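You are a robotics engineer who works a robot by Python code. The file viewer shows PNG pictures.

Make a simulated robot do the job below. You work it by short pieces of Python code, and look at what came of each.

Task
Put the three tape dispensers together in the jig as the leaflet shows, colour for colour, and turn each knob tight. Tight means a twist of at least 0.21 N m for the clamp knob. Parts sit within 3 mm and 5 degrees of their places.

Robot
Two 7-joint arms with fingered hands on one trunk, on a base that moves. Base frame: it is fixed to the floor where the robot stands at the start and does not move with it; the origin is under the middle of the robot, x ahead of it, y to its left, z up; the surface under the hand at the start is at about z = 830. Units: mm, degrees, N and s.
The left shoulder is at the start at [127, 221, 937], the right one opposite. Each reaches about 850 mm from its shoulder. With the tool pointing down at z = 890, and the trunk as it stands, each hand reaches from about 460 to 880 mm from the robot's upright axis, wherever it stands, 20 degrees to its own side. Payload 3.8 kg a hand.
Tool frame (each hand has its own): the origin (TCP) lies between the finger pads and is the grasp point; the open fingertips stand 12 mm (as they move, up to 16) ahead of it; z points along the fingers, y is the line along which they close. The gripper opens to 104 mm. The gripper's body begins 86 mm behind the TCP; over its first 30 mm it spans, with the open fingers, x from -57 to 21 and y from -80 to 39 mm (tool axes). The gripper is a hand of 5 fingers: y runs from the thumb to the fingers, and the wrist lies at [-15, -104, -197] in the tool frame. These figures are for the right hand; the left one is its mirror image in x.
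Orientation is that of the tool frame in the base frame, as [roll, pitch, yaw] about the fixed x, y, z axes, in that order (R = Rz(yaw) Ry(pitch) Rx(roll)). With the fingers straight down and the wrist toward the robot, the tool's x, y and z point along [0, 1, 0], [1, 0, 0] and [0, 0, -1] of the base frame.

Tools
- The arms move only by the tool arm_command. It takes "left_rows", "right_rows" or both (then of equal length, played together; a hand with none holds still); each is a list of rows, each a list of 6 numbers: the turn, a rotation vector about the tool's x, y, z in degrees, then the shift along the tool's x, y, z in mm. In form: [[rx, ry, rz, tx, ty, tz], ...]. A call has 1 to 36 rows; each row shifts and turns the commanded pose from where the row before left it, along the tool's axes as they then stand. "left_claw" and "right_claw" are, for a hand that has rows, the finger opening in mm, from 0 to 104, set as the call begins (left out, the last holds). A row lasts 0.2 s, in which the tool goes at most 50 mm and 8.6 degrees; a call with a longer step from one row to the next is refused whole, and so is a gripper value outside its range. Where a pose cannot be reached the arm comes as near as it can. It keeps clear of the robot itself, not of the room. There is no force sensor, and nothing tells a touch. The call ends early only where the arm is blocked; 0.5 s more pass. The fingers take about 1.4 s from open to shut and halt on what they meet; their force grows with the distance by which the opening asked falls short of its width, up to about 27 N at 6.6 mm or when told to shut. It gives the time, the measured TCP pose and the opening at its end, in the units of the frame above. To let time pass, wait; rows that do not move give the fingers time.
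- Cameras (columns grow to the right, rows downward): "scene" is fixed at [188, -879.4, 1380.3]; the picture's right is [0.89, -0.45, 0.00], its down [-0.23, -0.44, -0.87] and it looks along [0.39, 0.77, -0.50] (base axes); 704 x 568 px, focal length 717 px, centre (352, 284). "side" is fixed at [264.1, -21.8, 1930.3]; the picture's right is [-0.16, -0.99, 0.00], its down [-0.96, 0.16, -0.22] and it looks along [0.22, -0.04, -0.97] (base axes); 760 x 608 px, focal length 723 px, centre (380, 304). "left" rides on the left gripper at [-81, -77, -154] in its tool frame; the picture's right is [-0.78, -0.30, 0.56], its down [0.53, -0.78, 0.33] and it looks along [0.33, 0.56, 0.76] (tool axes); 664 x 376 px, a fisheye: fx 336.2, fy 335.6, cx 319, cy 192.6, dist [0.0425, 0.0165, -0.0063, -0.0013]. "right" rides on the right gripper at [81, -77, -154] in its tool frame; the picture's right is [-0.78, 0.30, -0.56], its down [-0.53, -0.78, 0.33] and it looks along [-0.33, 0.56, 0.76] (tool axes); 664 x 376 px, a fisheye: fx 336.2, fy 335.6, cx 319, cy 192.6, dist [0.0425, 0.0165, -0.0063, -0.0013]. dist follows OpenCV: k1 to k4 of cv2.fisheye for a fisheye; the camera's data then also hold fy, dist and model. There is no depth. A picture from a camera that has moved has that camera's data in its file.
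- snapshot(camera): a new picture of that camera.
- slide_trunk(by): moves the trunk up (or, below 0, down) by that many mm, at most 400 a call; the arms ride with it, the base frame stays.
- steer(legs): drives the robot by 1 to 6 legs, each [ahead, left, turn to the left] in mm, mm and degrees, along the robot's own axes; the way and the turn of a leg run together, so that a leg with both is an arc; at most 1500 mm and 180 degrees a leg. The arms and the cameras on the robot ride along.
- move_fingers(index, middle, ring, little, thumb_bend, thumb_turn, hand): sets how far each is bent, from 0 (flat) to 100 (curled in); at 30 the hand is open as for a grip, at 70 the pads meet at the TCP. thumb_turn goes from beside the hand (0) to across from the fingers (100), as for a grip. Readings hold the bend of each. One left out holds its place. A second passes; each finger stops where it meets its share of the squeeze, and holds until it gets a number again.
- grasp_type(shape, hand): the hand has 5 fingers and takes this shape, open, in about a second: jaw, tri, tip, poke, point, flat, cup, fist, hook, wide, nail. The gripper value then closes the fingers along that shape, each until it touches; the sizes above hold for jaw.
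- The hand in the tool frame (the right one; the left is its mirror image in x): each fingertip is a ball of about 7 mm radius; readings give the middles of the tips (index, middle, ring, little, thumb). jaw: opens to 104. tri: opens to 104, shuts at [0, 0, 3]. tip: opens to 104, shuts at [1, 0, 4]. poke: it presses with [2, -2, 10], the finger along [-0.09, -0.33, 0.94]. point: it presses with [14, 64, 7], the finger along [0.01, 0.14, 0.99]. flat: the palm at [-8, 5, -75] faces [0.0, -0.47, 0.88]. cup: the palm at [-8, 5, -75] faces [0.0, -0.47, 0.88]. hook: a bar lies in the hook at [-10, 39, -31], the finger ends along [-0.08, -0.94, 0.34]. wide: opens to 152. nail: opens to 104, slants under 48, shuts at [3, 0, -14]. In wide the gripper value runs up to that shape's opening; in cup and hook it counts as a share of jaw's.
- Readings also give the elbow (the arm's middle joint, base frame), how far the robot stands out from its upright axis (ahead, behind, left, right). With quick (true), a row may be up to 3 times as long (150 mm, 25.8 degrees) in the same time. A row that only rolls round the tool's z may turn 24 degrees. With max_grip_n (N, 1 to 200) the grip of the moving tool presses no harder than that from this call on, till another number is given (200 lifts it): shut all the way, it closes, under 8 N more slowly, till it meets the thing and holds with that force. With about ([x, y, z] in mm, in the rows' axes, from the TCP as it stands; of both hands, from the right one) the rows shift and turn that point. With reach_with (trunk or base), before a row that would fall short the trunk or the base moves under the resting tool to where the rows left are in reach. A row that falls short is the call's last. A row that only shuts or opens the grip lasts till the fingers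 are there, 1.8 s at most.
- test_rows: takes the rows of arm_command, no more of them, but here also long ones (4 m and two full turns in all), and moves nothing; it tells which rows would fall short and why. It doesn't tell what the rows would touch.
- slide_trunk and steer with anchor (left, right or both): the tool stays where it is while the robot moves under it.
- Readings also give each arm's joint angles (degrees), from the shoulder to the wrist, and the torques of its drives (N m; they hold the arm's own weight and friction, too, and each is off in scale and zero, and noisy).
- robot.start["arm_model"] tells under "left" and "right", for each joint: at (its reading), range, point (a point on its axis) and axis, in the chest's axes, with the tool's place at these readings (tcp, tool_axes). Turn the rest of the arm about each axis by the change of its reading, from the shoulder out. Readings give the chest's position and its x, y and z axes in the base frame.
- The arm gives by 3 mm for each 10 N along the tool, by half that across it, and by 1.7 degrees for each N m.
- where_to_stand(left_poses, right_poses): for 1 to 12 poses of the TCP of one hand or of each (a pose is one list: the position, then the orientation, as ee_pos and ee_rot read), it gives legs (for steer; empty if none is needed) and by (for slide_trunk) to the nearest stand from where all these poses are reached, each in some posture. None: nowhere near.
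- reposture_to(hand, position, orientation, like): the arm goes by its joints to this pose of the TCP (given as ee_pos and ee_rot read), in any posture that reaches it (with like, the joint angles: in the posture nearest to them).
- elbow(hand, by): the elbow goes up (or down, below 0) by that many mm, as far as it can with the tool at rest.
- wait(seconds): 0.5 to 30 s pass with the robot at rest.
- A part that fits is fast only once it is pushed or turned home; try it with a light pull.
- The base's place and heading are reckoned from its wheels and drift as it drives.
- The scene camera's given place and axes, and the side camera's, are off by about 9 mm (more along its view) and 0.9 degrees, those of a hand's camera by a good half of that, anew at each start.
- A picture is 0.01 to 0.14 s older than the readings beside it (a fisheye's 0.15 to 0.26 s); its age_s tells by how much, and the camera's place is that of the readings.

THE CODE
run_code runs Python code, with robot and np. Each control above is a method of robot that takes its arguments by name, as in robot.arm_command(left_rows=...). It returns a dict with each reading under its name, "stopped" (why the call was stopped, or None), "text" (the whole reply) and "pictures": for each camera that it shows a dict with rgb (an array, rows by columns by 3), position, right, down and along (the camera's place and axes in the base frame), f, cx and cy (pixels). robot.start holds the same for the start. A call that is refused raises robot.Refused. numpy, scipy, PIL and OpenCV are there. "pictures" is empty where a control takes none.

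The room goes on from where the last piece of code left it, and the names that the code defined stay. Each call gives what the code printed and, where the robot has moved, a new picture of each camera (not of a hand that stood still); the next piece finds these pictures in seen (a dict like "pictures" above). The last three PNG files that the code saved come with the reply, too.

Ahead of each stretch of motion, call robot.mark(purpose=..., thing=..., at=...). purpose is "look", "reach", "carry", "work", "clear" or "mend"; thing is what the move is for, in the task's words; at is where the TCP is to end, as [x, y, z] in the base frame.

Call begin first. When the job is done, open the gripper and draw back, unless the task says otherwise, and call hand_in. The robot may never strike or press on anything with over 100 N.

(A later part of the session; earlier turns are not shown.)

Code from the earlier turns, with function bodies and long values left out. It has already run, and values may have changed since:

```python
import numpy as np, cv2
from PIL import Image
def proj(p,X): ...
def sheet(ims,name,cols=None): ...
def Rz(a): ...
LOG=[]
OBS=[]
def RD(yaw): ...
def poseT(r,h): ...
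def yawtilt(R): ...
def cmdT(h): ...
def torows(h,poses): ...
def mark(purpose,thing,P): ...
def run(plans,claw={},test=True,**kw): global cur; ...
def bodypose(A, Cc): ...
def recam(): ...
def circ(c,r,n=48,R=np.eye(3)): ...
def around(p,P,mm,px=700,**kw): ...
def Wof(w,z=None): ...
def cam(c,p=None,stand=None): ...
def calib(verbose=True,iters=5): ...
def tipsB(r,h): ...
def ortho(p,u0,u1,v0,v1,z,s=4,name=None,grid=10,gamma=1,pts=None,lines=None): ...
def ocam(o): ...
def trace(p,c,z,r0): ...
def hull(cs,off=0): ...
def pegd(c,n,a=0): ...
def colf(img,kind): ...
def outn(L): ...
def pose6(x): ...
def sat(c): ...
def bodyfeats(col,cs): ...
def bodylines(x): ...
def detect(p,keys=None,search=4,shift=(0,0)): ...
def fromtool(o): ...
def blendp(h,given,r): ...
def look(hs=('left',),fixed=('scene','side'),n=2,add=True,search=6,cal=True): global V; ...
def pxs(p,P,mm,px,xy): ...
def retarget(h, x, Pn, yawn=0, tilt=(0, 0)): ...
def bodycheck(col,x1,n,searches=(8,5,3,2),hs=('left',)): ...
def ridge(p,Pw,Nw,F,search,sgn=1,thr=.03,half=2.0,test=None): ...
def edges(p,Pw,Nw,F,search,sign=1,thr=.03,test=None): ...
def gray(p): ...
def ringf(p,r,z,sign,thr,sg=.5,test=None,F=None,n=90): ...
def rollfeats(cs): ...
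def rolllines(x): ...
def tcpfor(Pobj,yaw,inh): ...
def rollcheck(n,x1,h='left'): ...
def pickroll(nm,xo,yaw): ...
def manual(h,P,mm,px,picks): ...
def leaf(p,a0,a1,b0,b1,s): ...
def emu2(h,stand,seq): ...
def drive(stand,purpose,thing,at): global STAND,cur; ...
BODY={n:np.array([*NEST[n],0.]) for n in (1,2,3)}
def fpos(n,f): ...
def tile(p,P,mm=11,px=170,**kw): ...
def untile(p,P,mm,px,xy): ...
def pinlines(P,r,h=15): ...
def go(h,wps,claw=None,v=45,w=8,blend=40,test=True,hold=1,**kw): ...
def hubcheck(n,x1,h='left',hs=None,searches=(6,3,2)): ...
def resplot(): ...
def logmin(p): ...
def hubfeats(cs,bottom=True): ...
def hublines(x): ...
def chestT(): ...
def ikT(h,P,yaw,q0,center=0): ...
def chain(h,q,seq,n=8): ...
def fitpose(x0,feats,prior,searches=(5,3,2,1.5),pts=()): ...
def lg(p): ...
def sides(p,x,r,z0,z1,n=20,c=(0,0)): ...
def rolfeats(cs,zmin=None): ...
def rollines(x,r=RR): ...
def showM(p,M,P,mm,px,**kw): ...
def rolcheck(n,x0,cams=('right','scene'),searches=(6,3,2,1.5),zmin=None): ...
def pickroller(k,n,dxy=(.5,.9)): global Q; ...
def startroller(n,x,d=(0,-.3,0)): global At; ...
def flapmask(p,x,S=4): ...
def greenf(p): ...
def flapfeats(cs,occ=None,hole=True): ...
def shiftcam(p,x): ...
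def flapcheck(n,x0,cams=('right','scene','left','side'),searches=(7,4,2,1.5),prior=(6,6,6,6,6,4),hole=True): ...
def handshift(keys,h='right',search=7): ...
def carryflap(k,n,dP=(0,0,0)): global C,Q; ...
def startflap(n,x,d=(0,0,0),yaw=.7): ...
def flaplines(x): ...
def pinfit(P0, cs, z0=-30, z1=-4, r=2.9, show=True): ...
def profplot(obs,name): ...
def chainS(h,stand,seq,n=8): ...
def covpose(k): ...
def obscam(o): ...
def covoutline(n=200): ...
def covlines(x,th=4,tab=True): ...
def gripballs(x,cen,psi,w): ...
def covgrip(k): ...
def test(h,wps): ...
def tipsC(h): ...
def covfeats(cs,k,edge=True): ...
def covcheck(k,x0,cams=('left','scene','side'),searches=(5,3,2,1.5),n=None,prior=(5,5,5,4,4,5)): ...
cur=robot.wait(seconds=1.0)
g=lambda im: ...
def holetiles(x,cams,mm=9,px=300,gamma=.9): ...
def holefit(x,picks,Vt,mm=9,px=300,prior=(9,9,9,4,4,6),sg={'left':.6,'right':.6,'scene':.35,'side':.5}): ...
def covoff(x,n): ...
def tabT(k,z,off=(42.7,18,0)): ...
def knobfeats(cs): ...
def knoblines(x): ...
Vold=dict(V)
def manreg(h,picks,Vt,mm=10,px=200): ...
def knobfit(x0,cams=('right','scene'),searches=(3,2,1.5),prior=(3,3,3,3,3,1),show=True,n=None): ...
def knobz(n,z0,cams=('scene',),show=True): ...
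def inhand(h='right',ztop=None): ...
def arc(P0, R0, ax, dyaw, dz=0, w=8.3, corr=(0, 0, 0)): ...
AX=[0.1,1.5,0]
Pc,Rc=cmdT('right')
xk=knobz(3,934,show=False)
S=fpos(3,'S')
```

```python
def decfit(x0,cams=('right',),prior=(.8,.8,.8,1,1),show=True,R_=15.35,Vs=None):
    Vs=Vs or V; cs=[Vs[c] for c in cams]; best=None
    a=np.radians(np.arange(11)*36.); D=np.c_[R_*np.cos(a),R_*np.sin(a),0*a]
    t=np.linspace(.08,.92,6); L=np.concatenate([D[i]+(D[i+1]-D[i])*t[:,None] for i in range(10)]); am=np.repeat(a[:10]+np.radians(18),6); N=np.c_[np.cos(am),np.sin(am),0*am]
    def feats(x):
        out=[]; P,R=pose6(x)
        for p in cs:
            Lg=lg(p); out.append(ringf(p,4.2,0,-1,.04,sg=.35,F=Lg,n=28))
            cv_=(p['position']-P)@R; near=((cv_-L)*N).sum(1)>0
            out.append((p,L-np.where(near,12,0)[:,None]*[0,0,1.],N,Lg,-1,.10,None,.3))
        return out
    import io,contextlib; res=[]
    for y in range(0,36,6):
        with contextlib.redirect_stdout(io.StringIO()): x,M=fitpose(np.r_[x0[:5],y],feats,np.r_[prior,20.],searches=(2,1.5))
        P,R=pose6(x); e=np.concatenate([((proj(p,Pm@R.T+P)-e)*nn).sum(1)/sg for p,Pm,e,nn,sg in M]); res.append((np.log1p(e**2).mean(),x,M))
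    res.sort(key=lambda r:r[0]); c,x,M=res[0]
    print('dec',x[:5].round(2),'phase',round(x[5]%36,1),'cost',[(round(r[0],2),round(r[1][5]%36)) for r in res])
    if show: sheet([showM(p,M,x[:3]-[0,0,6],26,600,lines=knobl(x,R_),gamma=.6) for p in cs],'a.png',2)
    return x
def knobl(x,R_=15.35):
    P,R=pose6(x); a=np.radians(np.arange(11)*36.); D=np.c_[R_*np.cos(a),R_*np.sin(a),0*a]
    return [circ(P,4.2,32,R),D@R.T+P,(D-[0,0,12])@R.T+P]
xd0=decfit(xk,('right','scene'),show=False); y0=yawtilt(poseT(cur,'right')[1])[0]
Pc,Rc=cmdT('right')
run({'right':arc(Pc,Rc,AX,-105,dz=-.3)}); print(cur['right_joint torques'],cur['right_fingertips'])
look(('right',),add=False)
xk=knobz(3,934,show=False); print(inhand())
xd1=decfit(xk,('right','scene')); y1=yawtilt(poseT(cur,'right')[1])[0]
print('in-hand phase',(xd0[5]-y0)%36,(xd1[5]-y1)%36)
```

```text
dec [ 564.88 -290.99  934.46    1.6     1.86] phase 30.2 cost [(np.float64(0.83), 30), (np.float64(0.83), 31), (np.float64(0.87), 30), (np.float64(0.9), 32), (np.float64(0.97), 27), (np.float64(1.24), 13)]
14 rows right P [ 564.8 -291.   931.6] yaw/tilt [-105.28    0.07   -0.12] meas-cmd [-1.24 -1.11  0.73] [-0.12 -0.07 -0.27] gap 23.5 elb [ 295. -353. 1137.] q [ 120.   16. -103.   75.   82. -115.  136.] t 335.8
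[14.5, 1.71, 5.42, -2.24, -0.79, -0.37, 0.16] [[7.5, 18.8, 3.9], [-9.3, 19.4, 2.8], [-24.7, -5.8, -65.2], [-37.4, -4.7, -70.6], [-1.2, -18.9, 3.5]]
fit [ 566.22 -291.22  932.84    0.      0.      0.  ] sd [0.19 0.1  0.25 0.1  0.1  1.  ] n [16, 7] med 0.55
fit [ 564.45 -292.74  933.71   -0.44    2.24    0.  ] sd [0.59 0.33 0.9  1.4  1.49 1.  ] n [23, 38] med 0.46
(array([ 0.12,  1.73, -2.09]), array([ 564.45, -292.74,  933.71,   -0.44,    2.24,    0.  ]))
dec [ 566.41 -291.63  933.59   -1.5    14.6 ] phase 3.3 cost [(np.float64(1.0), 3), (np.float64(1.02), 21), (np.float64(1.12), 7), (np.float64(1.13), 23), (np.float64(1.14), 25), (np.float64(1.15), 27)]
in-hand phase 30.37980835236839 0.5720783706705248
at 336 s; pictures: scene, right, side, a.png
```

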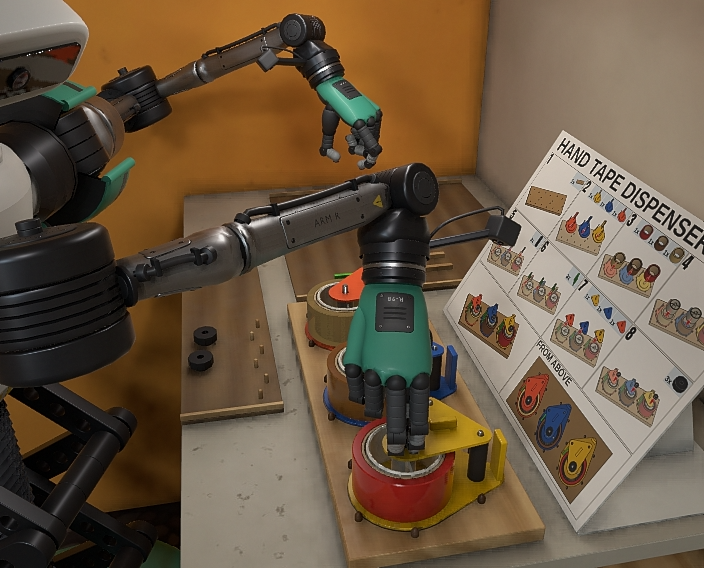

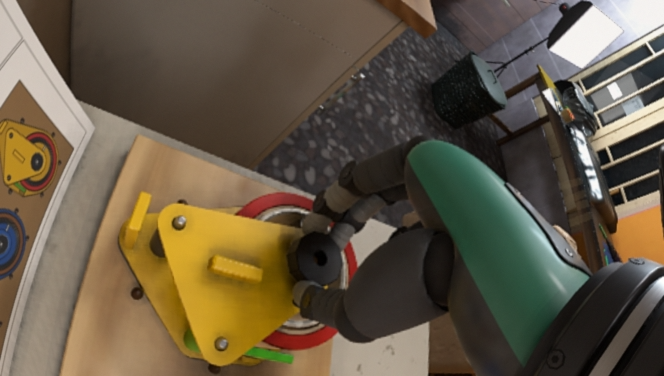

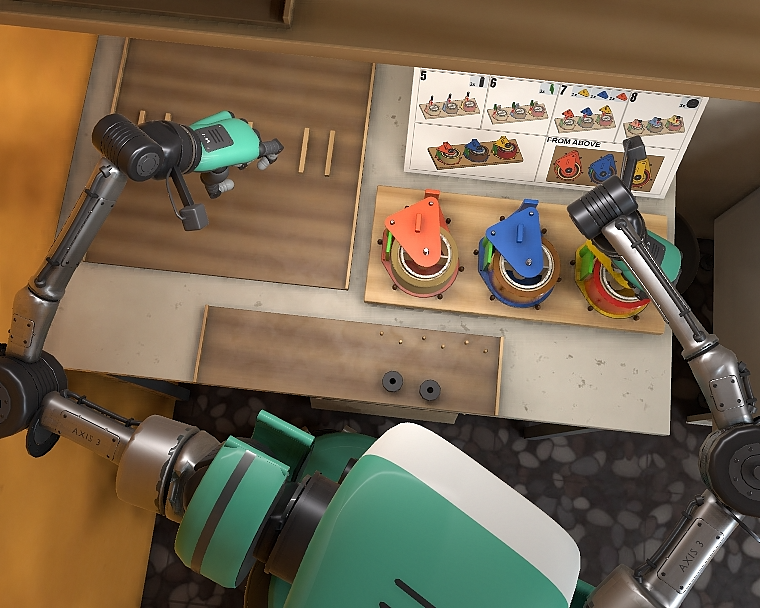

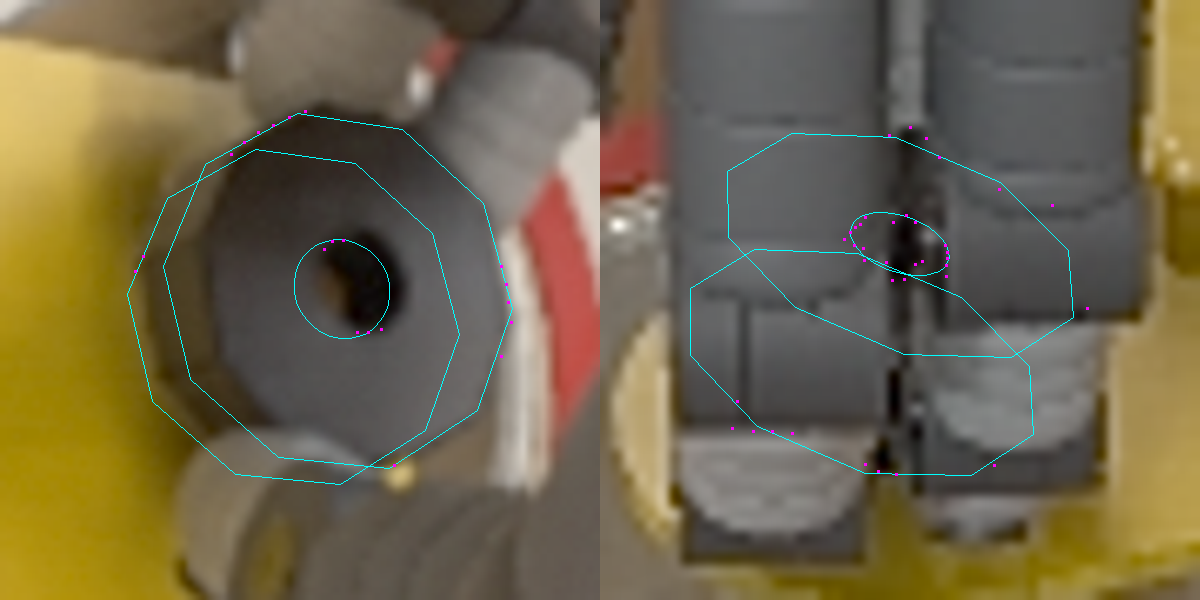

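```python
def inphase(show=True):
    h='right'; Vs={h:cam(h,V['raw'+h])}; P,R=poseT(cur,h); y=yawtilt(R)[0]
    x=decfit(np.r_[P+R@[0,1.5,-2.4],0,0,0],(h,),prior=(1.5,1.5,.6,.7,.7),show=show,Vs=Vs)
    print('in hand',(R.T@(x[:3]-P)).round(2),'phase',round((x[5]-y)%36,1)); return x
def crop(p): return Image.fromarray((255*(p['rgb'][195:315,255:375]/255.)**.55).astype(np.uint8)).resize((480,480),Image.BICUBIC)
xd1=inphase()
ims=[crop(o['p']) for o in OBS if o['c']=='right' and 'p' in o and 'rgb' in o['p']][-1:]
for r in LOG[-5:]:
    if 'right' in r['pictures']: ims.append(crop(r['pictures']['right']))
ims.append(crop(V['right'])); sheet(ims,'b.png',3)
```

```text
dec [ 563.58 -293.24  932.43   -1.68    2.24] phase 1.1 cost [(np.float64(0.57), 1), (np.float64(0.65), 1), (np.float64(0.75), 1), (np.float64(0.91), 3), (np.float64(0.96), 14), (np.float64(0.99), 33)]
in hand [-0.59  2.45 -0.81] phase 34.4
at 336 s; pictures: a.png, b.png
```

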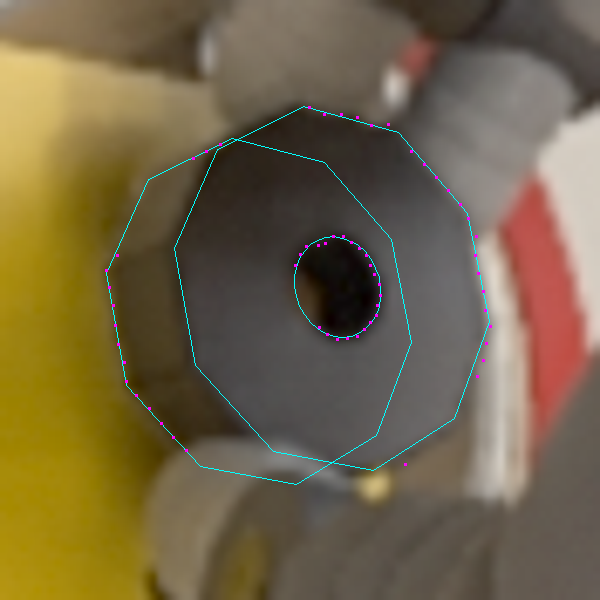

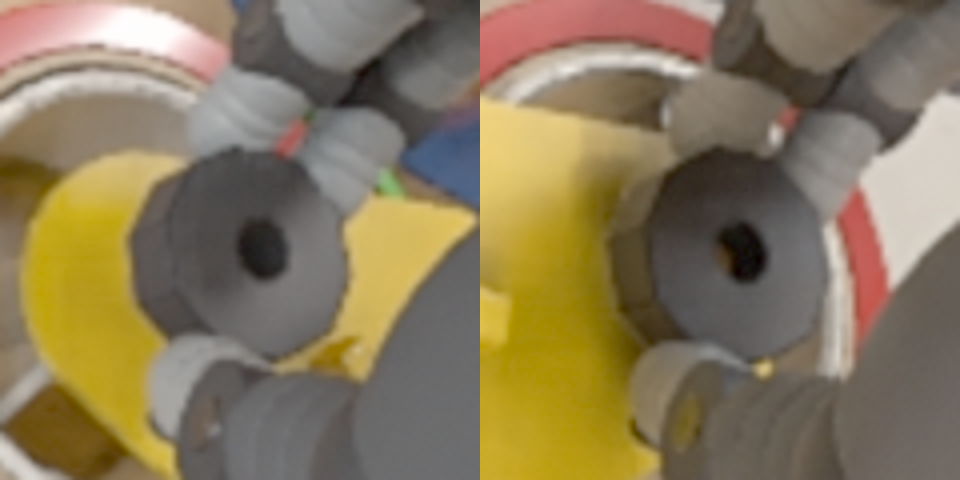

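```python
def back(Pend,yend,claw=36,lift=15,wmax=20,tail=1):
    Pc,Rc=cmdT('right'); y0=yawtilt(Rc)[0]; D=(yend-y0)%360; Pend=np.array(Pend,float)
    pl=[(Pc,Rc)]; up=np.array([0,0,1.])
    pl+=[(Pc+up*lift*.55,Rz(3)@Rc),(Pc+up*lift,Rz(11)@Rc)]
    rem=D-11-13; n=int(np.ceil(rem/wmax+.5)); st=np.ones(n); st[0]=st[-1]=.75; s=np.cumsum(st)/st.sum()
    pl+=[(Pc+up*lift,Rz(11+rem*t)@Rc) for t in s]
    pl+=[(Pend+up*lift*.95,RD(yend-5)),(Pend+up*lift*.7,RD(yend-1)),(Pend+up*lift*.3,RD(yend)),(Pend,RD(yend))]+[(Pend,RD(yend))]*tail
    return run({'right':pl},{'right':claw})
P3=np.array([566.39,-292.75,932.6])
mark('work','clamp knob',P3)
back(P3,112)
print(cur['right_joint torques'],cur['right_fingertips'])
look(('right',),add=False)
xk=knobz(3,934,show=False); xd=decfit(xk,('scene',),prior=(.3,.1,2,.1,.1)); inphase(False)
```

```text
19 rows right P [ 565.  -294.6  932.2] yaw/tilt [111.92   0.07  -0.19] meas-cmd [-1.43 -1.87 -0.38] [-0.19 -0.07 -0.08] gap 36.5 elb [ 291. -369. 1092.] q [ 109.   20.  -89.   44.  128. -106. -102.] t 340.9
[16.89, -0.29, 5.81, -0.54, 0.69, -0.24, -0.01] [[8.5, 24.7, 4.4], [-9.0, 25.0, 2.0], [-25.8, -7.1, -56.6], [-36.9, -7.6, -62.5], [-0.1, -26.4, 2.3]]
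fit [ 564.89 -291.22  933.74    0.01    0.     -0.  ] sd [0.13 0.1  0.16 0.1  0.1  1.  ] n [28, 51] med 0.38
dec [ 564.9  -291.22  933.96   -0.     -0.  ] phase 35.4 cost [(np.float64(0.56), 35), (np.float64(0.59), 35), (np.float64(0.65), 1), (np.float64(0.65), 28), (np.float64(0.7), 7), (np.float64(0.75), 22)]
dec [ 564.16 -291.97  935.62    0.05   -0.49] phase 34.3 cost [(np.float64(0.6), 34), (np.float64(0.67), 36), (np.float64(0.68), 33), (np.float64(0.69), 3), (np.float64(0.89), 28), (np.float64(0.95), 15)]
in hand [-0.25  2.74 -3.42] phase 30.4
at 341 s; pictures: scene, right, side, a.png
```

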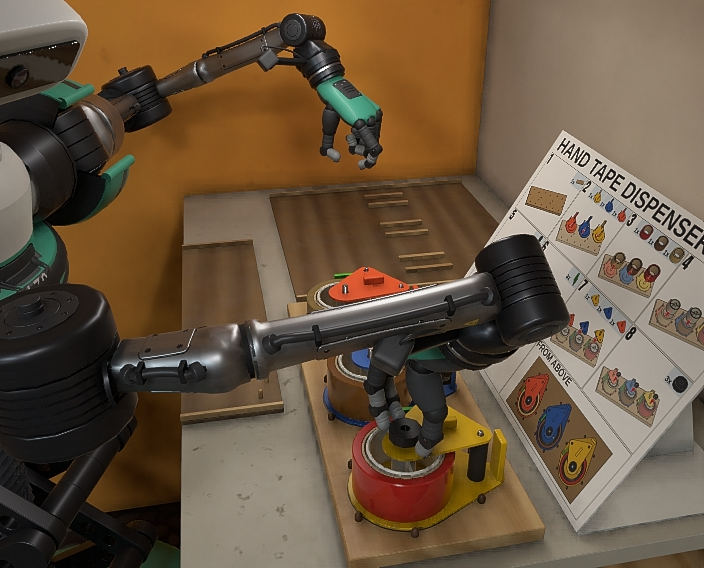

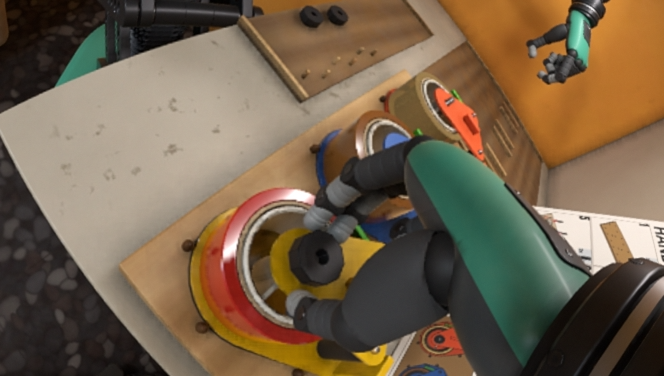

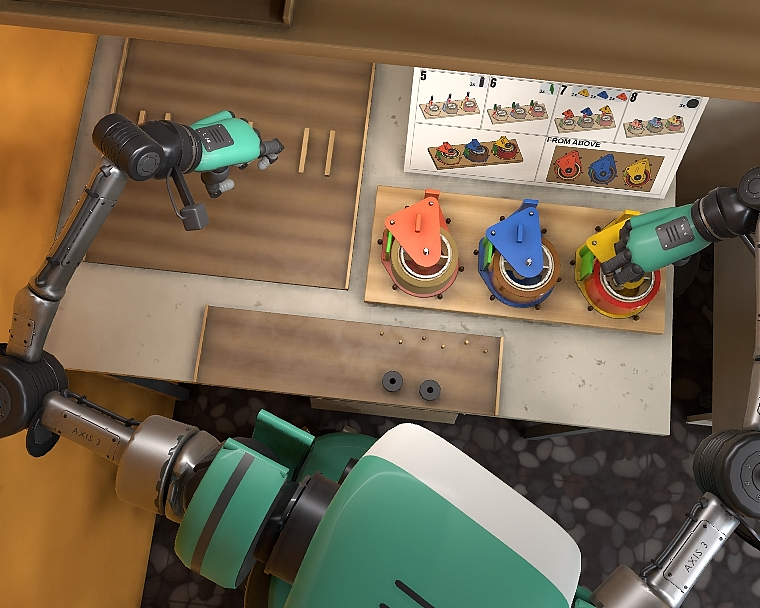

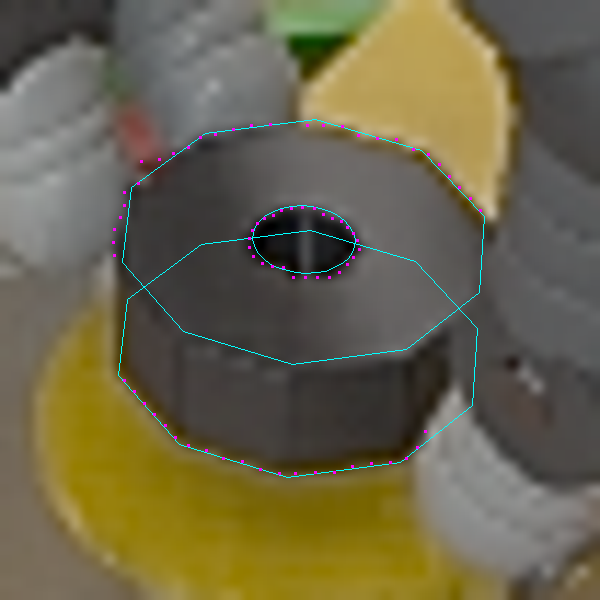

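```python
def stroke(dyaw,ax,dz=0,claw=0,w=8.3,corr=(0,0,0),**kw):
    Pc,Rc=cmdT('right'); pl=arc(Pc,Rc,ax,dyaw,dz=dz,w=w,corr=corr)
    r=run({'right':([(Pc,Rc)] if claw is not None else [])+pl},{} if claw is None else {'right':claw},**kw); print('tq',r['right_joint torques'],'tips',[r['right_fingertips'][i] for i in (0,1,4)]); return r
stroke(-216,[-.1,2.4,0],dz=-1.2)
look(('right',),add=False); x=inphase(); Va=crop(V['right'])
P3=np.array([566.2,-292.0,932.0])
back(P3,112)
look(('right',),add=False)
xk=knobz(3,933,show=False); xd=decfit(xk,('scene',),prior=(.3,.1,2,.1,.1),show=False); inphase(False)
sheet([Va,crop(V['right'])],'b.png',2)
```

```text
28 rows right P [ 563.8 -288.9  932.5] yaw/tilt [-103.98   -0.34   -0.12] meas-cmd [-2.47 -0.74  1.12] [-0.12  0.34  0.02] gap 26.8 elb [ 292. -337. 1170.] q [ 128.   13. -114.   75.   92. -107.  136.] t 347.6
tq [15.56, 0.35, 6.38, -2.69, -0.18, -0.73, -0.01] tips [[9.2, 19.3, 3.2], [-8.7, 19.7, 3.4], [1.3, -18.4, 2.0]]
dec [ 562.28 -291.62  932.16   -0.37    2.66] phase 3.3 cost [(np.float64(0.68), 3), (np.float64(0.75), 4), (np.float64(0.78), 22), (np.float64(0.8), 8), (np.float64(0.81), 33), (np.float64(0.85), 10)]
in hand [-0.81  2.98  0.37] phase 35.2
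19 rows right P [ 564.9 -294.3  931.8] yaw/tilt [111.92   0.04  -0.09] meas-cmd [-1.32 -2.33 -0.18] [-0.09 -0.04 -0.08] gap 36.3 elb [ 291. -373. 1092.] q [ 108.   20.  -88.   44.  126. -106. -102.] t 352.5
fit [ 564.48 -291.21  933.31    0.01    0.     -0.  ] sd [0.15 0.1  0.16 0.1  0.1  1.  ] n [28, 51] med 0.38
dec [ 564.36 -291.21  933.61    0.01    0.01] phase 2.5 cost [(np.float64(0.5), 2), (np.float64(0.56), 36), (np.float64(0.58), 2), (np.float64(0.62), 6), (np.float64(0.72), 15), (np.float64(0.73), 28)]
dec [ 564.4  -292.66  931.13    0.42    0.07] phase 3.1 cost [(np.float64(0.51), 3), (np.float64(0.54), 3), (np.float64(0.55), 4), (np.float64(0.69), 2), (np.float64(0.75), 6), (np.float64(0.91), 26)]
in hand [-0.19  1.73  0.68] phase 35.2
at 353 s; pictures: scene, side, a.png, b.png
```

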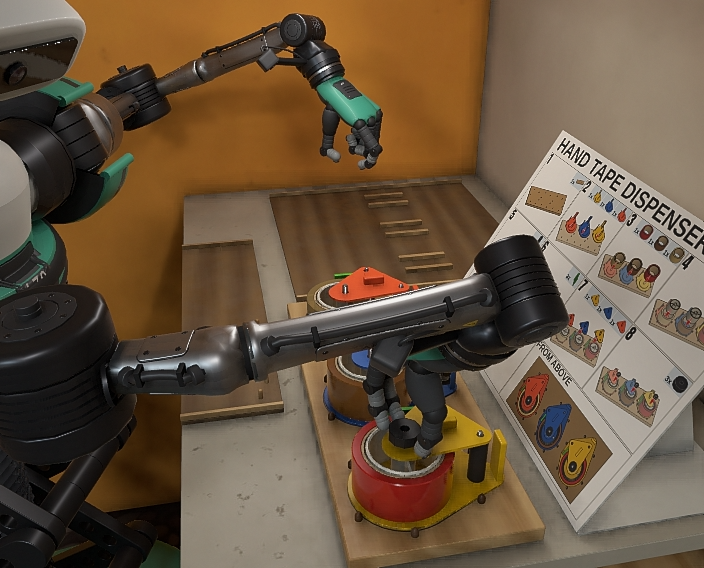

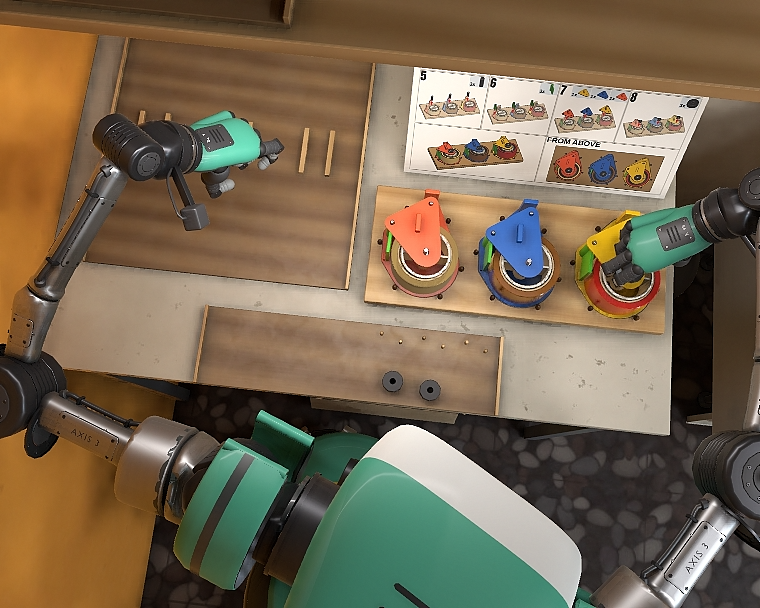

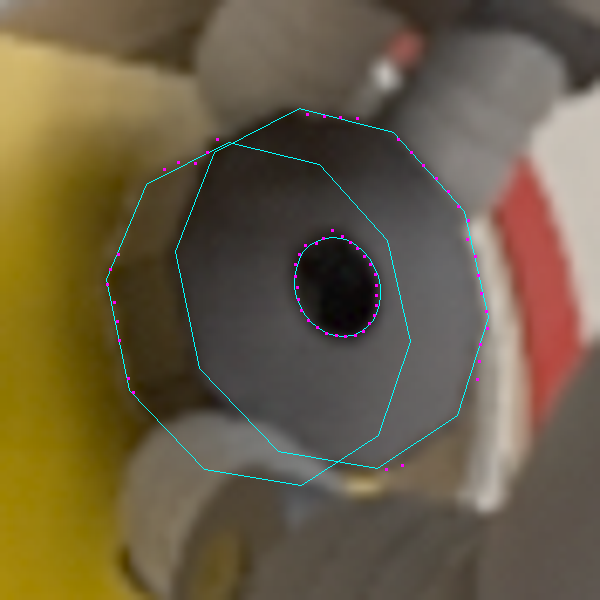

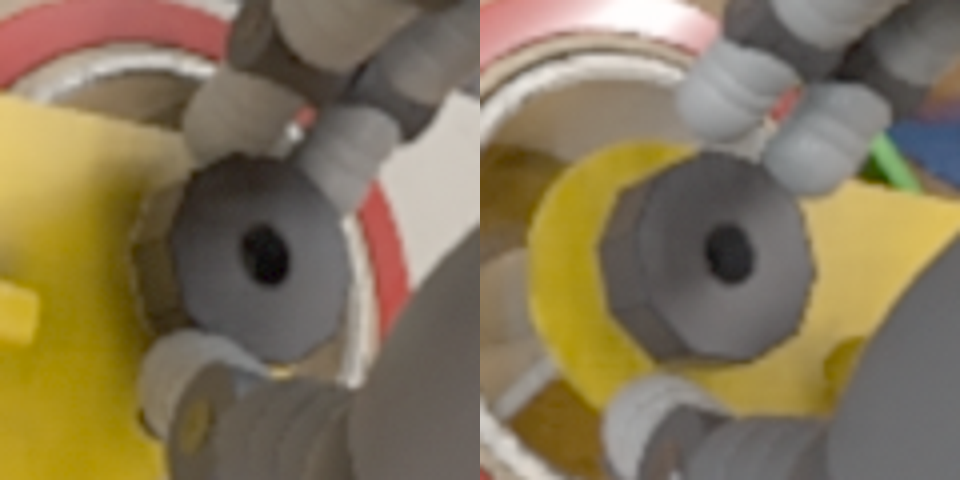

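```python
V0=dict(V)
stroke(-20,[-.1,2.0,0],dz=0,w=6)
run({'right':[cmdT('right')]*1})
look(('right',),add=False)
xk=knobz(3,933,show=False); xd=decfit(xk,('scene',),prior=(.3,.1,2,.1,.1),show=False); inphase(False)
S=fpos(3,'S')
sheet([ortho(Vx[c],S[0]-24,S[0]+24,S[1]-24,S[1]+24,933.3,10) if False else tile(Vx[c],np.r_[S[:2],928],30,500,gamma=.6) for Vx in (V0,V) for c in ('right','scene')],'b.png',2)
```

```text
5 rows right P [ 565.4 -292.9  932. ] yaw/tilt [91.92 -0.3  -0.11] meas-cmd [-0.09 -0.82  0.02] [-0.11  0.3  -0.08] gap 24.4 elb [ 256. -416. 1093.] q [109.  30. -89.  59. 129. -91. -82.] t 354.4
tq [17.47, 0.09, 7.79, -0.86, 0.66, 0.19, -0.02] tips [[9.4, 20.6, 4.3], [-8.8, 22.2, 5.0], [0.2, -18.3, 2.9]]
1 rows right P [ 565.5 -292.8  932. ] yaw/tilt [92.02 -0.2  -0.11] meas-cmd [-0.02 -0.7   0.02] [-0.11  0.2   0.02] gap 24.4 elb [ 256. -416. 1093.] q [109.  30. -89.  59. 129. -91. -82.] t 354.7
fit [ 564.48 -291.21  933.36   -0.01    0.      0.  ] sd [0.17 0.1  0.22 0.1  0.1  1.  ] n [17, 38] med 0.41
dec [ 564.39 -291.2   933.61   -0.03    0.01] phase 24.4 cost [(np.float64(0.52), 24), (np.float64(0.56), 23), (np.float64(0.58), 23), (np.float64(0.59), 23), (np.float64(0.6), 23), (np.float64(0.62), 23)]
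dec [ 565.76 -290.95  933.15   -0.01    0.15] phase 20.9 cost [(np.float64(0.46), 21), (np.float64(0.46), 21), (np.float64(0.47), 20), (np.float64(0.48), 21), (np.float64(0.78), 26), (np.float64(0.99), 3)]
in hand [-0.33  1.84 -1.13] phase 0.9
at 355 s; pictures: scene, right, side, b.png
```

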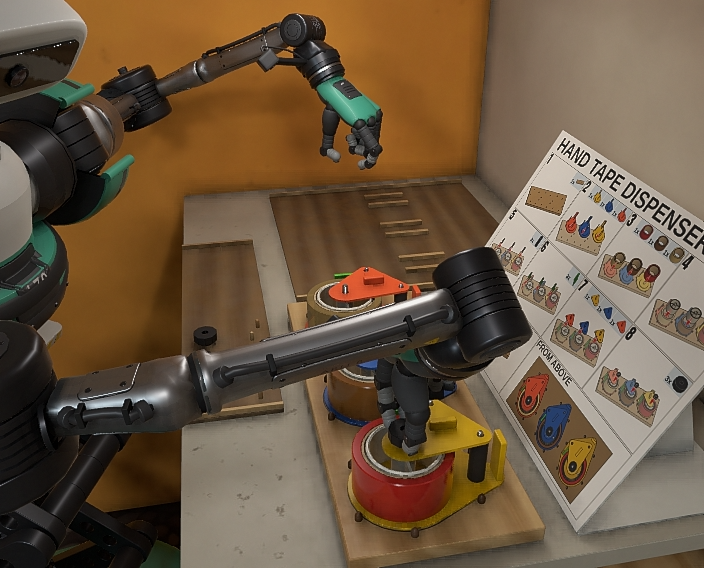

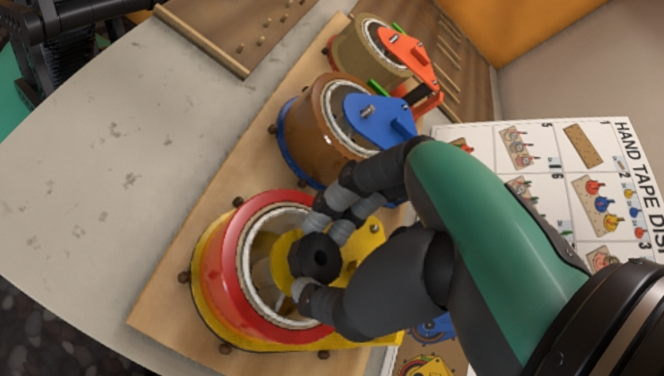

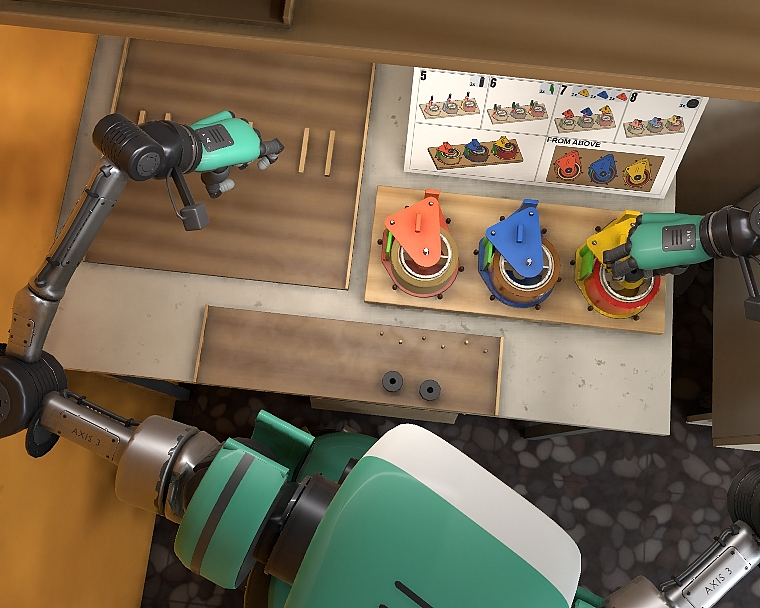

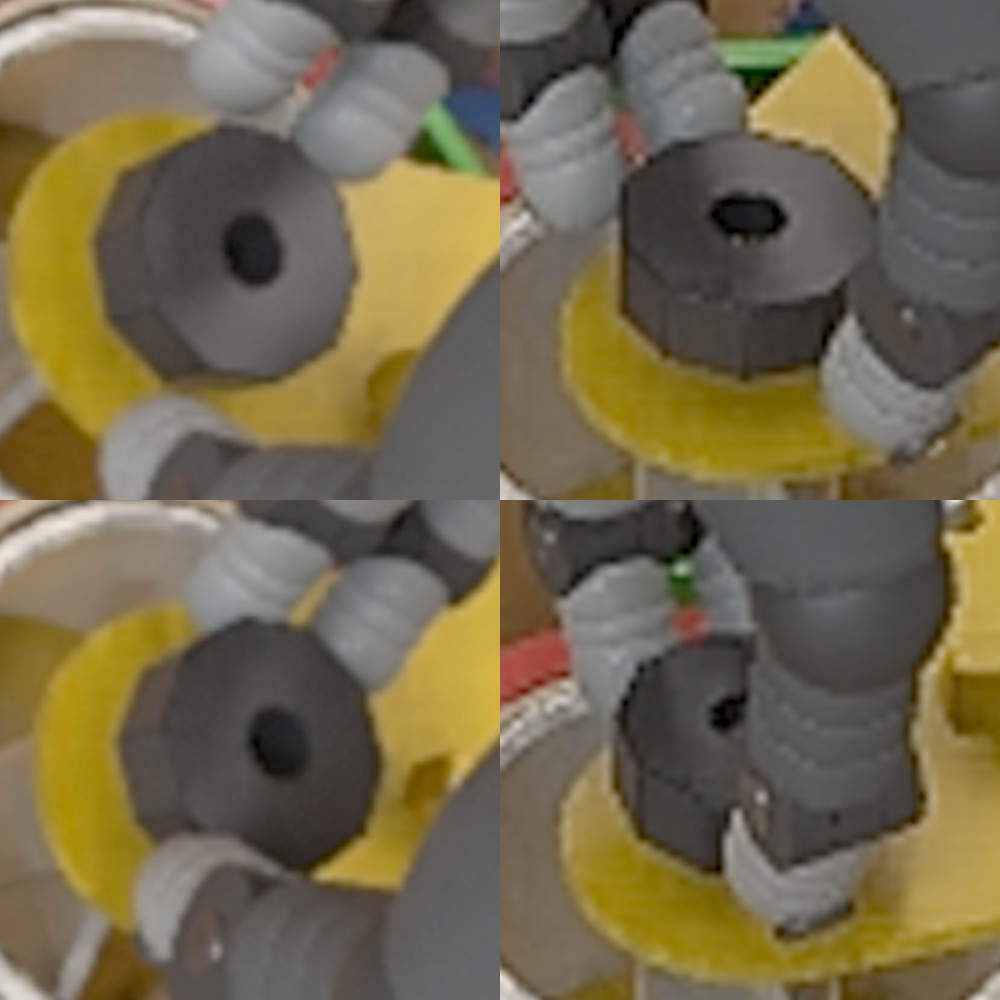

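```python
stroke(-196,[-.2,1.8,0],dz=-.9,claw=None)
look(('right',),add=False); x=inphase(False); Va=crop(V['right'])
P3=np.array([566.1,-292.2,931.5])
back(P3,112)
look(('right',),add=False)
xk=knobz(3,933,show=False); xd=decfit(xk,('scene',),prior=(.3,.1,2,.1,.1),show=False); inphase(False)
sheet([Va,crop(V['right'])],'b.png',2)
```

```text
25 rows right P [ 564.4 -291.5  931.2] yaw/tilt [-104.08    0.02    0.1 ] meas-cmd [-1.89 -2.85  0.12] [ 0.1  -0.02 -0.08] gap 23.8 elb [ 292. -343. 1167.] q [ 128.   14. -114.   76.   92. -107.  136.] t 360.2
tq [16.56, 0.93, 5.86, -2.59, -0.44, -0.89, -0.06] tips [[9.0, 19.3, 4.3], [-9.3, 20.8, 3.9], [1.9, -19.2, 2.8]]
dec [ 562.45 -293.5   930.95   -0.22    2.74] phase 5.1 cost [(np.float64(0.58), 5), (np.float64(0.64), 5), (np.float64(0.67), 9), (np.float64(0.69), 10), (np.float64(0.78), 20), (np.float64(0.82), 3)]
in hand [-1.38  2.45  0.26] phase 1.2
19 rows right P [ 563.6 -294.6  932.1] yaw/tilt [112.12  -0.11  -0.26] meas-cmd [-2.5  -2.38  0.62] [-0.26  0.11  0.12] gap 34.1 elb [ 291. -374. 1093.] q [ 109.   20.  -89.   44.  127. -106. -102.] t 365.0
fit [ 563.88 -291.22  931.72    0.01    0.     -0.  ] sd [0.18 0.1  0.18 0.1  0.1  1.  ] n [28, 47] med 0.41
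dec [ 563.78 -291.21  931.99    0.02    0.01] phase 4.5 cost [(np.float64(0.52), 4), (np.float64(0.53), 6), (np.float64(0.57), 4), (np.float64(0.63), 1), (np.float64(0.65), 12), (np.float64(0.73), 27)]
dec [ 563.47 -293.07  931.65   -0.04   -0.07] phase 3.5 cost [(np.float64(0.47), 4), (np.float64(0.51), 3), (np.float64(0.58), 4), (np.float64(0.81), 7), (np.float64(0.92), 3), (np.float64(1.07), 28)]
in hand [-0.46  1.46  0.46] phase 35.4
at 365 s; pictures: scene, right, side, b.png
```

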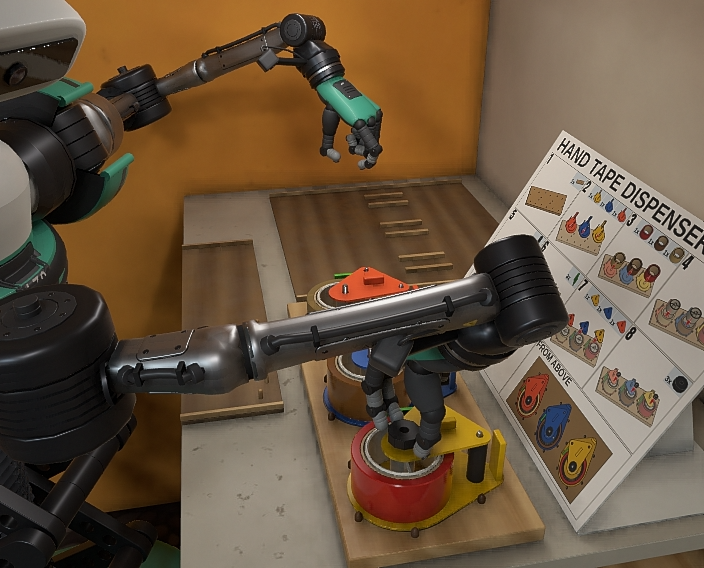

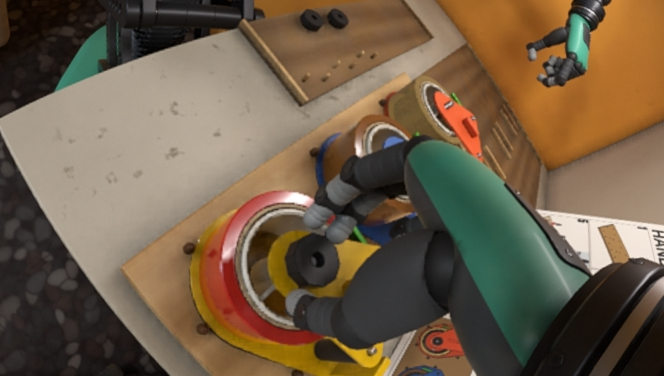

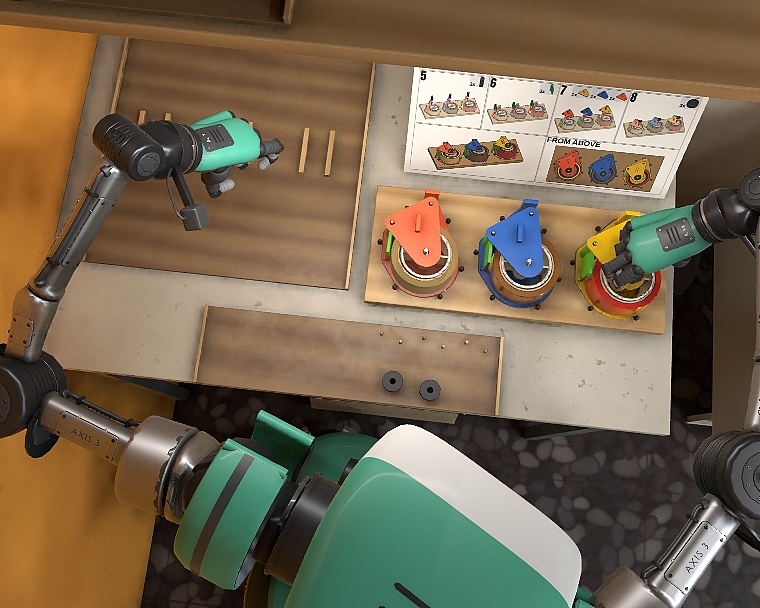

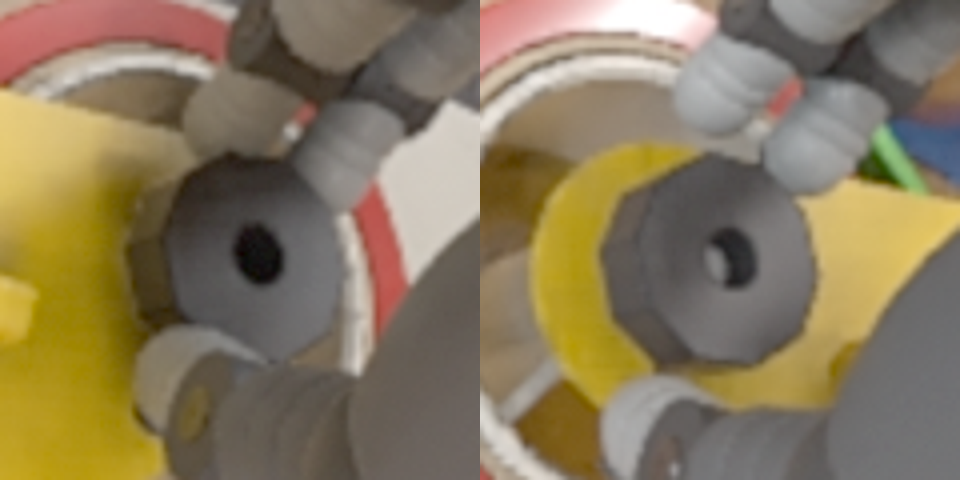

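```python
def gapcheck(n,k,z0,show=False):
    S=fpos(n,'S'); cs=[V['scene']]
    xc,M=fitpose(np.r_[S[:2],915,0,0,BODY[n][2]],covfeats(cs,k),np.array([2,2,.05,.05,.05,2]),searches=(3,2,1.5))
    xk=knobfit(np.r_[xc[:2],z0,0,0,0],cams=('scene',),prior=(.3,.05,3,.1,.1,1),show=False)
    if show: sheet([showM(cs[0],M,S+[25,10,-10],65,800,lines=covlines(xc,0)+knoblines(xk),gamma=.7)],'a.png',1)
    return xc,xk
xc,xk=gapcheck(3,'y',932,True)
Vn=V; V=V0; gapcheck(3,'y',933); V=Vold; xc0,M=fitpose(np.r_[S[:2],915,0,0,BODY[3][2]],covfeats([V['scene']],'y'),np.array([2,2,.05,.05,.05,2]),searches=(3,2,1.5)); V=Vn
```

```text
fit [ 563.75 -290.31  915.     -0.01    0.01   -2.94] sd [0.22 0.5  0.05 0.05 0.05 0.56] n [59, 18] med 0.54
fit [ 564.03 -290.31  930.98    0.01   -0.     -0.  ] sd [0.15 0.05 0.15 0.1  0.1  1.  ] n [28, 49] med 0.35
fit [ 564.53 -289.49  915.     -0.      0.01   -3.53] sd [0.2  0.46 0.05 0.05 0.05 0.42] n [52, 17] med 0.47
fit [ 564.91 -289.49  931.81    0.01   -0.     -0.  ] sd [0.15 0.05 0.14 0.1  0.1  1.  ] n [28, 51] med 0.36
fit [ 564.9  -288.89  915.     -0.      0.     -3.  ] sd [0.2  0.39 0.05 0.05 0.05 0.38] n [51, 17] med 0.29
at 365 s; pictures: a.png
```

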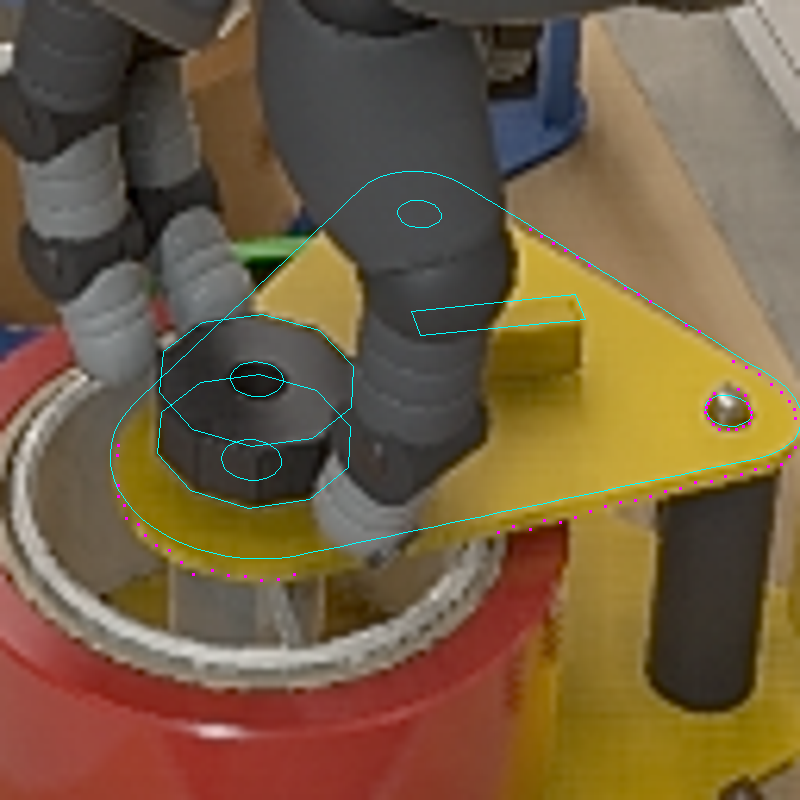

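```python
import io,contextlib
def phase():
    look(('right',),fixed=('scene',),add=False)
    with contextlib.redirect_stdout(io.StringIO()): x=inphase(False)
    P,R=poseT(cur,'right'); y=yawtilt(R)[0]; ih=R.T@(x[:3]-P); print('   knob phase %.1f in-hand %.1f'%(x[5]%36,(x[5]-y)%36),ih.round(1)); return (x[5]-y)%36
wrap=lambda d:(d+6)%36-6
ph0=phase(); crops=[crop(V['right'])]
for i in range(3):
    stroke(-60,[-.4,1.6,0],dz=-.3,claw=0 if i==0 else None,max_grip_n=18)
    ph=phase(); crops.append(crop(V['right'])); lag=wrap(ph-ph0); print('lag',lag)
    if lag>5: break
sheet(crops,'b.png',2)
```

```text
knob phase 2.9 in-hand 34.8 [-0.5  1.6  0.6]
9 rows right P [ 561.4 -293.7  931.6] yaw/tilt [52.22 -0.08  0.06] meas-cmd [-3.18 -2.16  0.42] [0.06 0.08 0.22] gap 20.7 elb [ 192. -458. 1109.] q [116.  46. -98.  85. 121. -62. -40.] t 368.1
tq [16.09, -0.13, 9.07, -1.42, 0.31, 0.74, -0.04] tips [[10.4, 18.9, 4.9], [-8.8, 19.2, 4.3], [-0.6, -18.1, 2.5]]
   knob phase 16.1 in-hand 35.9 [-1.1  2.2 -0.1]
lag 1.1350117805829711
8 rows right P [ 563.  -292.   930.7] yaw/tilt [-8.08 -0.11 -0.08] meas-cmd [-1.37 -2.01 -0.18] [-0.09  0.11 -0.08] gap 20.8 elb [ 174. -456. 1156.] q [ 129.   46. -111.  106.   77.  -58.   53.] t 370.0
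tq [14.63, -1.39, 8.5, -3.27, -0.78, 0.3, 0.03] tips [[10.4, 18.9, 4.9], [-8.8, 19.2, 4.3], [-0.6, -18.1, 2.5]]
   knob phase 29.4 in-hand 1.5 [-1.   1.6  0.2]
lag 2.7153520210709274
8 rows right P [ 564.1 -291.6  932.8] yaw/tilt [-67.68  -0.08   0.19] meas-cmd [-1.52 -2.7   2.22] [0.19 0.08 0.32] gap 20.4 elb [ 249. -390. 1181.] q [ 131.   26. -113.   95.   79.  -91.  112.] t 372.4
tq [16.01, 1.03, 7.16, -3.44, -1.06, -0.38, 0.04] tips [[10.4, 18.9, 4.9], [-7.3, 18.7, 3.9], [-0.6, -19.5, 3.0]]
   knob phase 8.4 in-hand 4.1 [ 1.2 -1.3 -4.1]
lag 5.275290097452981
at 372 s; pictures: scene, right, side, b.png
```

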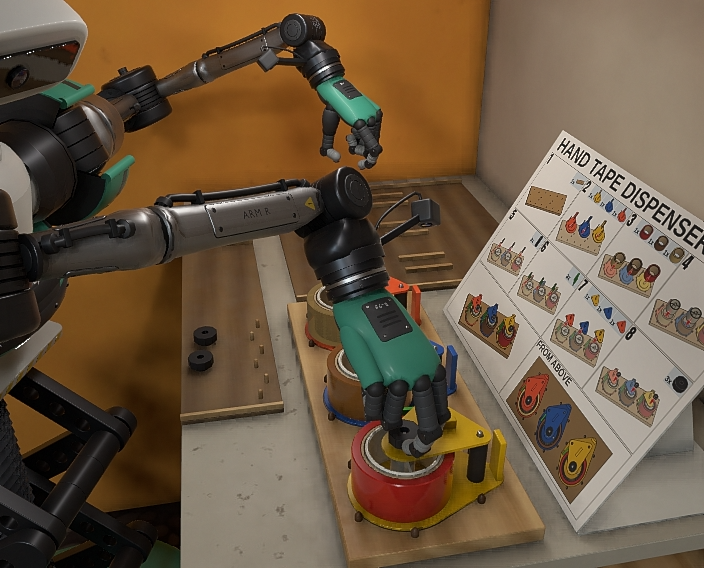

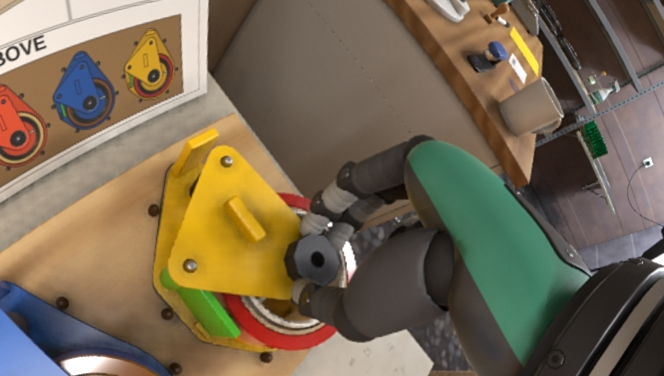

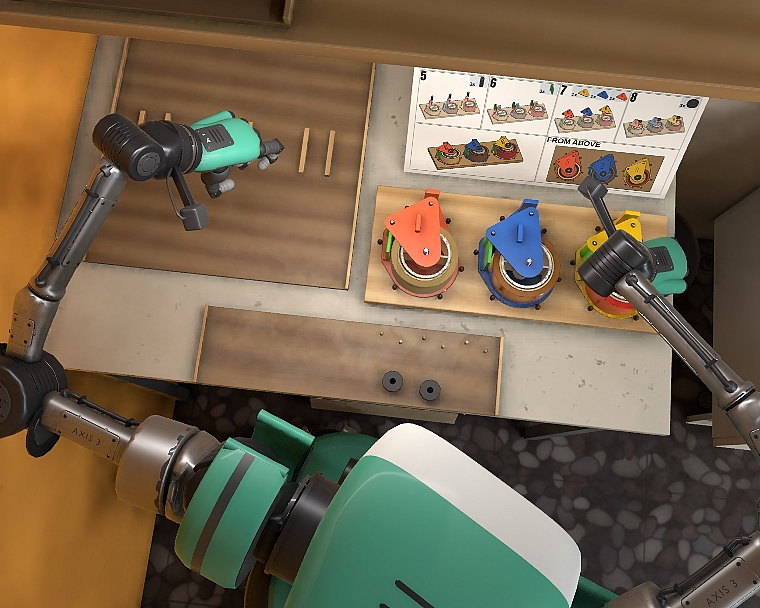

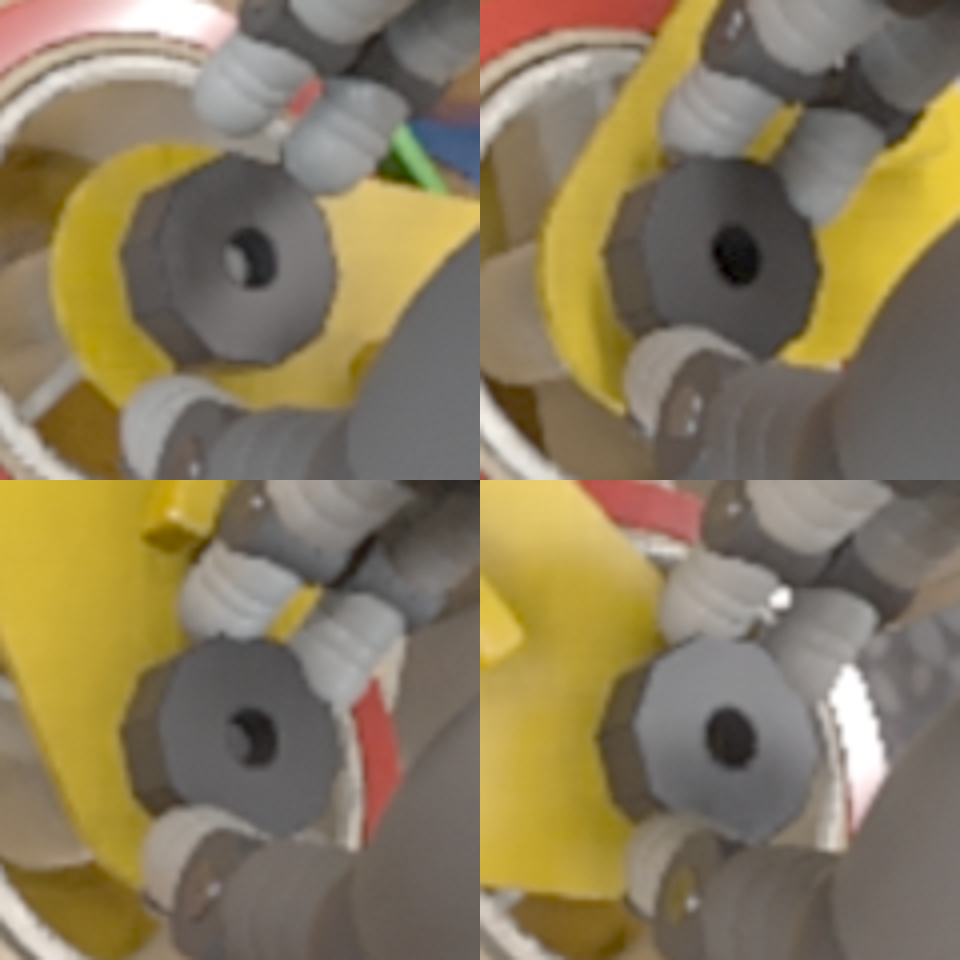

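```python
stroke(-30,[-.6,1.6,0],dz=0,claw=None)
ph=phase(); print('lag',wrap(ph-ph0)); crops=crops[-1:]+[crop(V['right'])]; inphase(True)
sheet(crops,'b.png',2)
```

```text
5 rows right P [ 564.  -291.7  932.3] yaw/tilt [-97.78  -0.1    0.01] meas-cmd [-2.47 -2.52  1.72] [0.01 0.1  0.22] gap 21.2 elb [ 280. -351. 1171.] q [ 127.   16. -113.   79.   88. -105.  132.] t 373.9
tq [16.6, 1.58, 6.68, -2.98, -0.89, -0.68, 0.09] tips [[10.4, 18.9, 4.9], [-9.5, 18.8, 3.5], [-0.6, -17.5, 2.5]]
   knob phase 11.8 in-hand 1.6 [-0.7  1.3  0.6]
lag 2.8219939931908726
dec [ 563.16 -292.88  931.76   -0.35    3.46] phase 11.8 cost [(np.float64(0.57), 12), (np.float64(0.64), 11), (np.float64(0.76), 9), (np.float64(0.81), 15), (np.float64(0.87), 36), (np.float64(0.98), 34)]
in hand [-0.69  1.33  0.56] phase 1.6
at 374 s; pictures: scene, right, side, a.png, b.png
```

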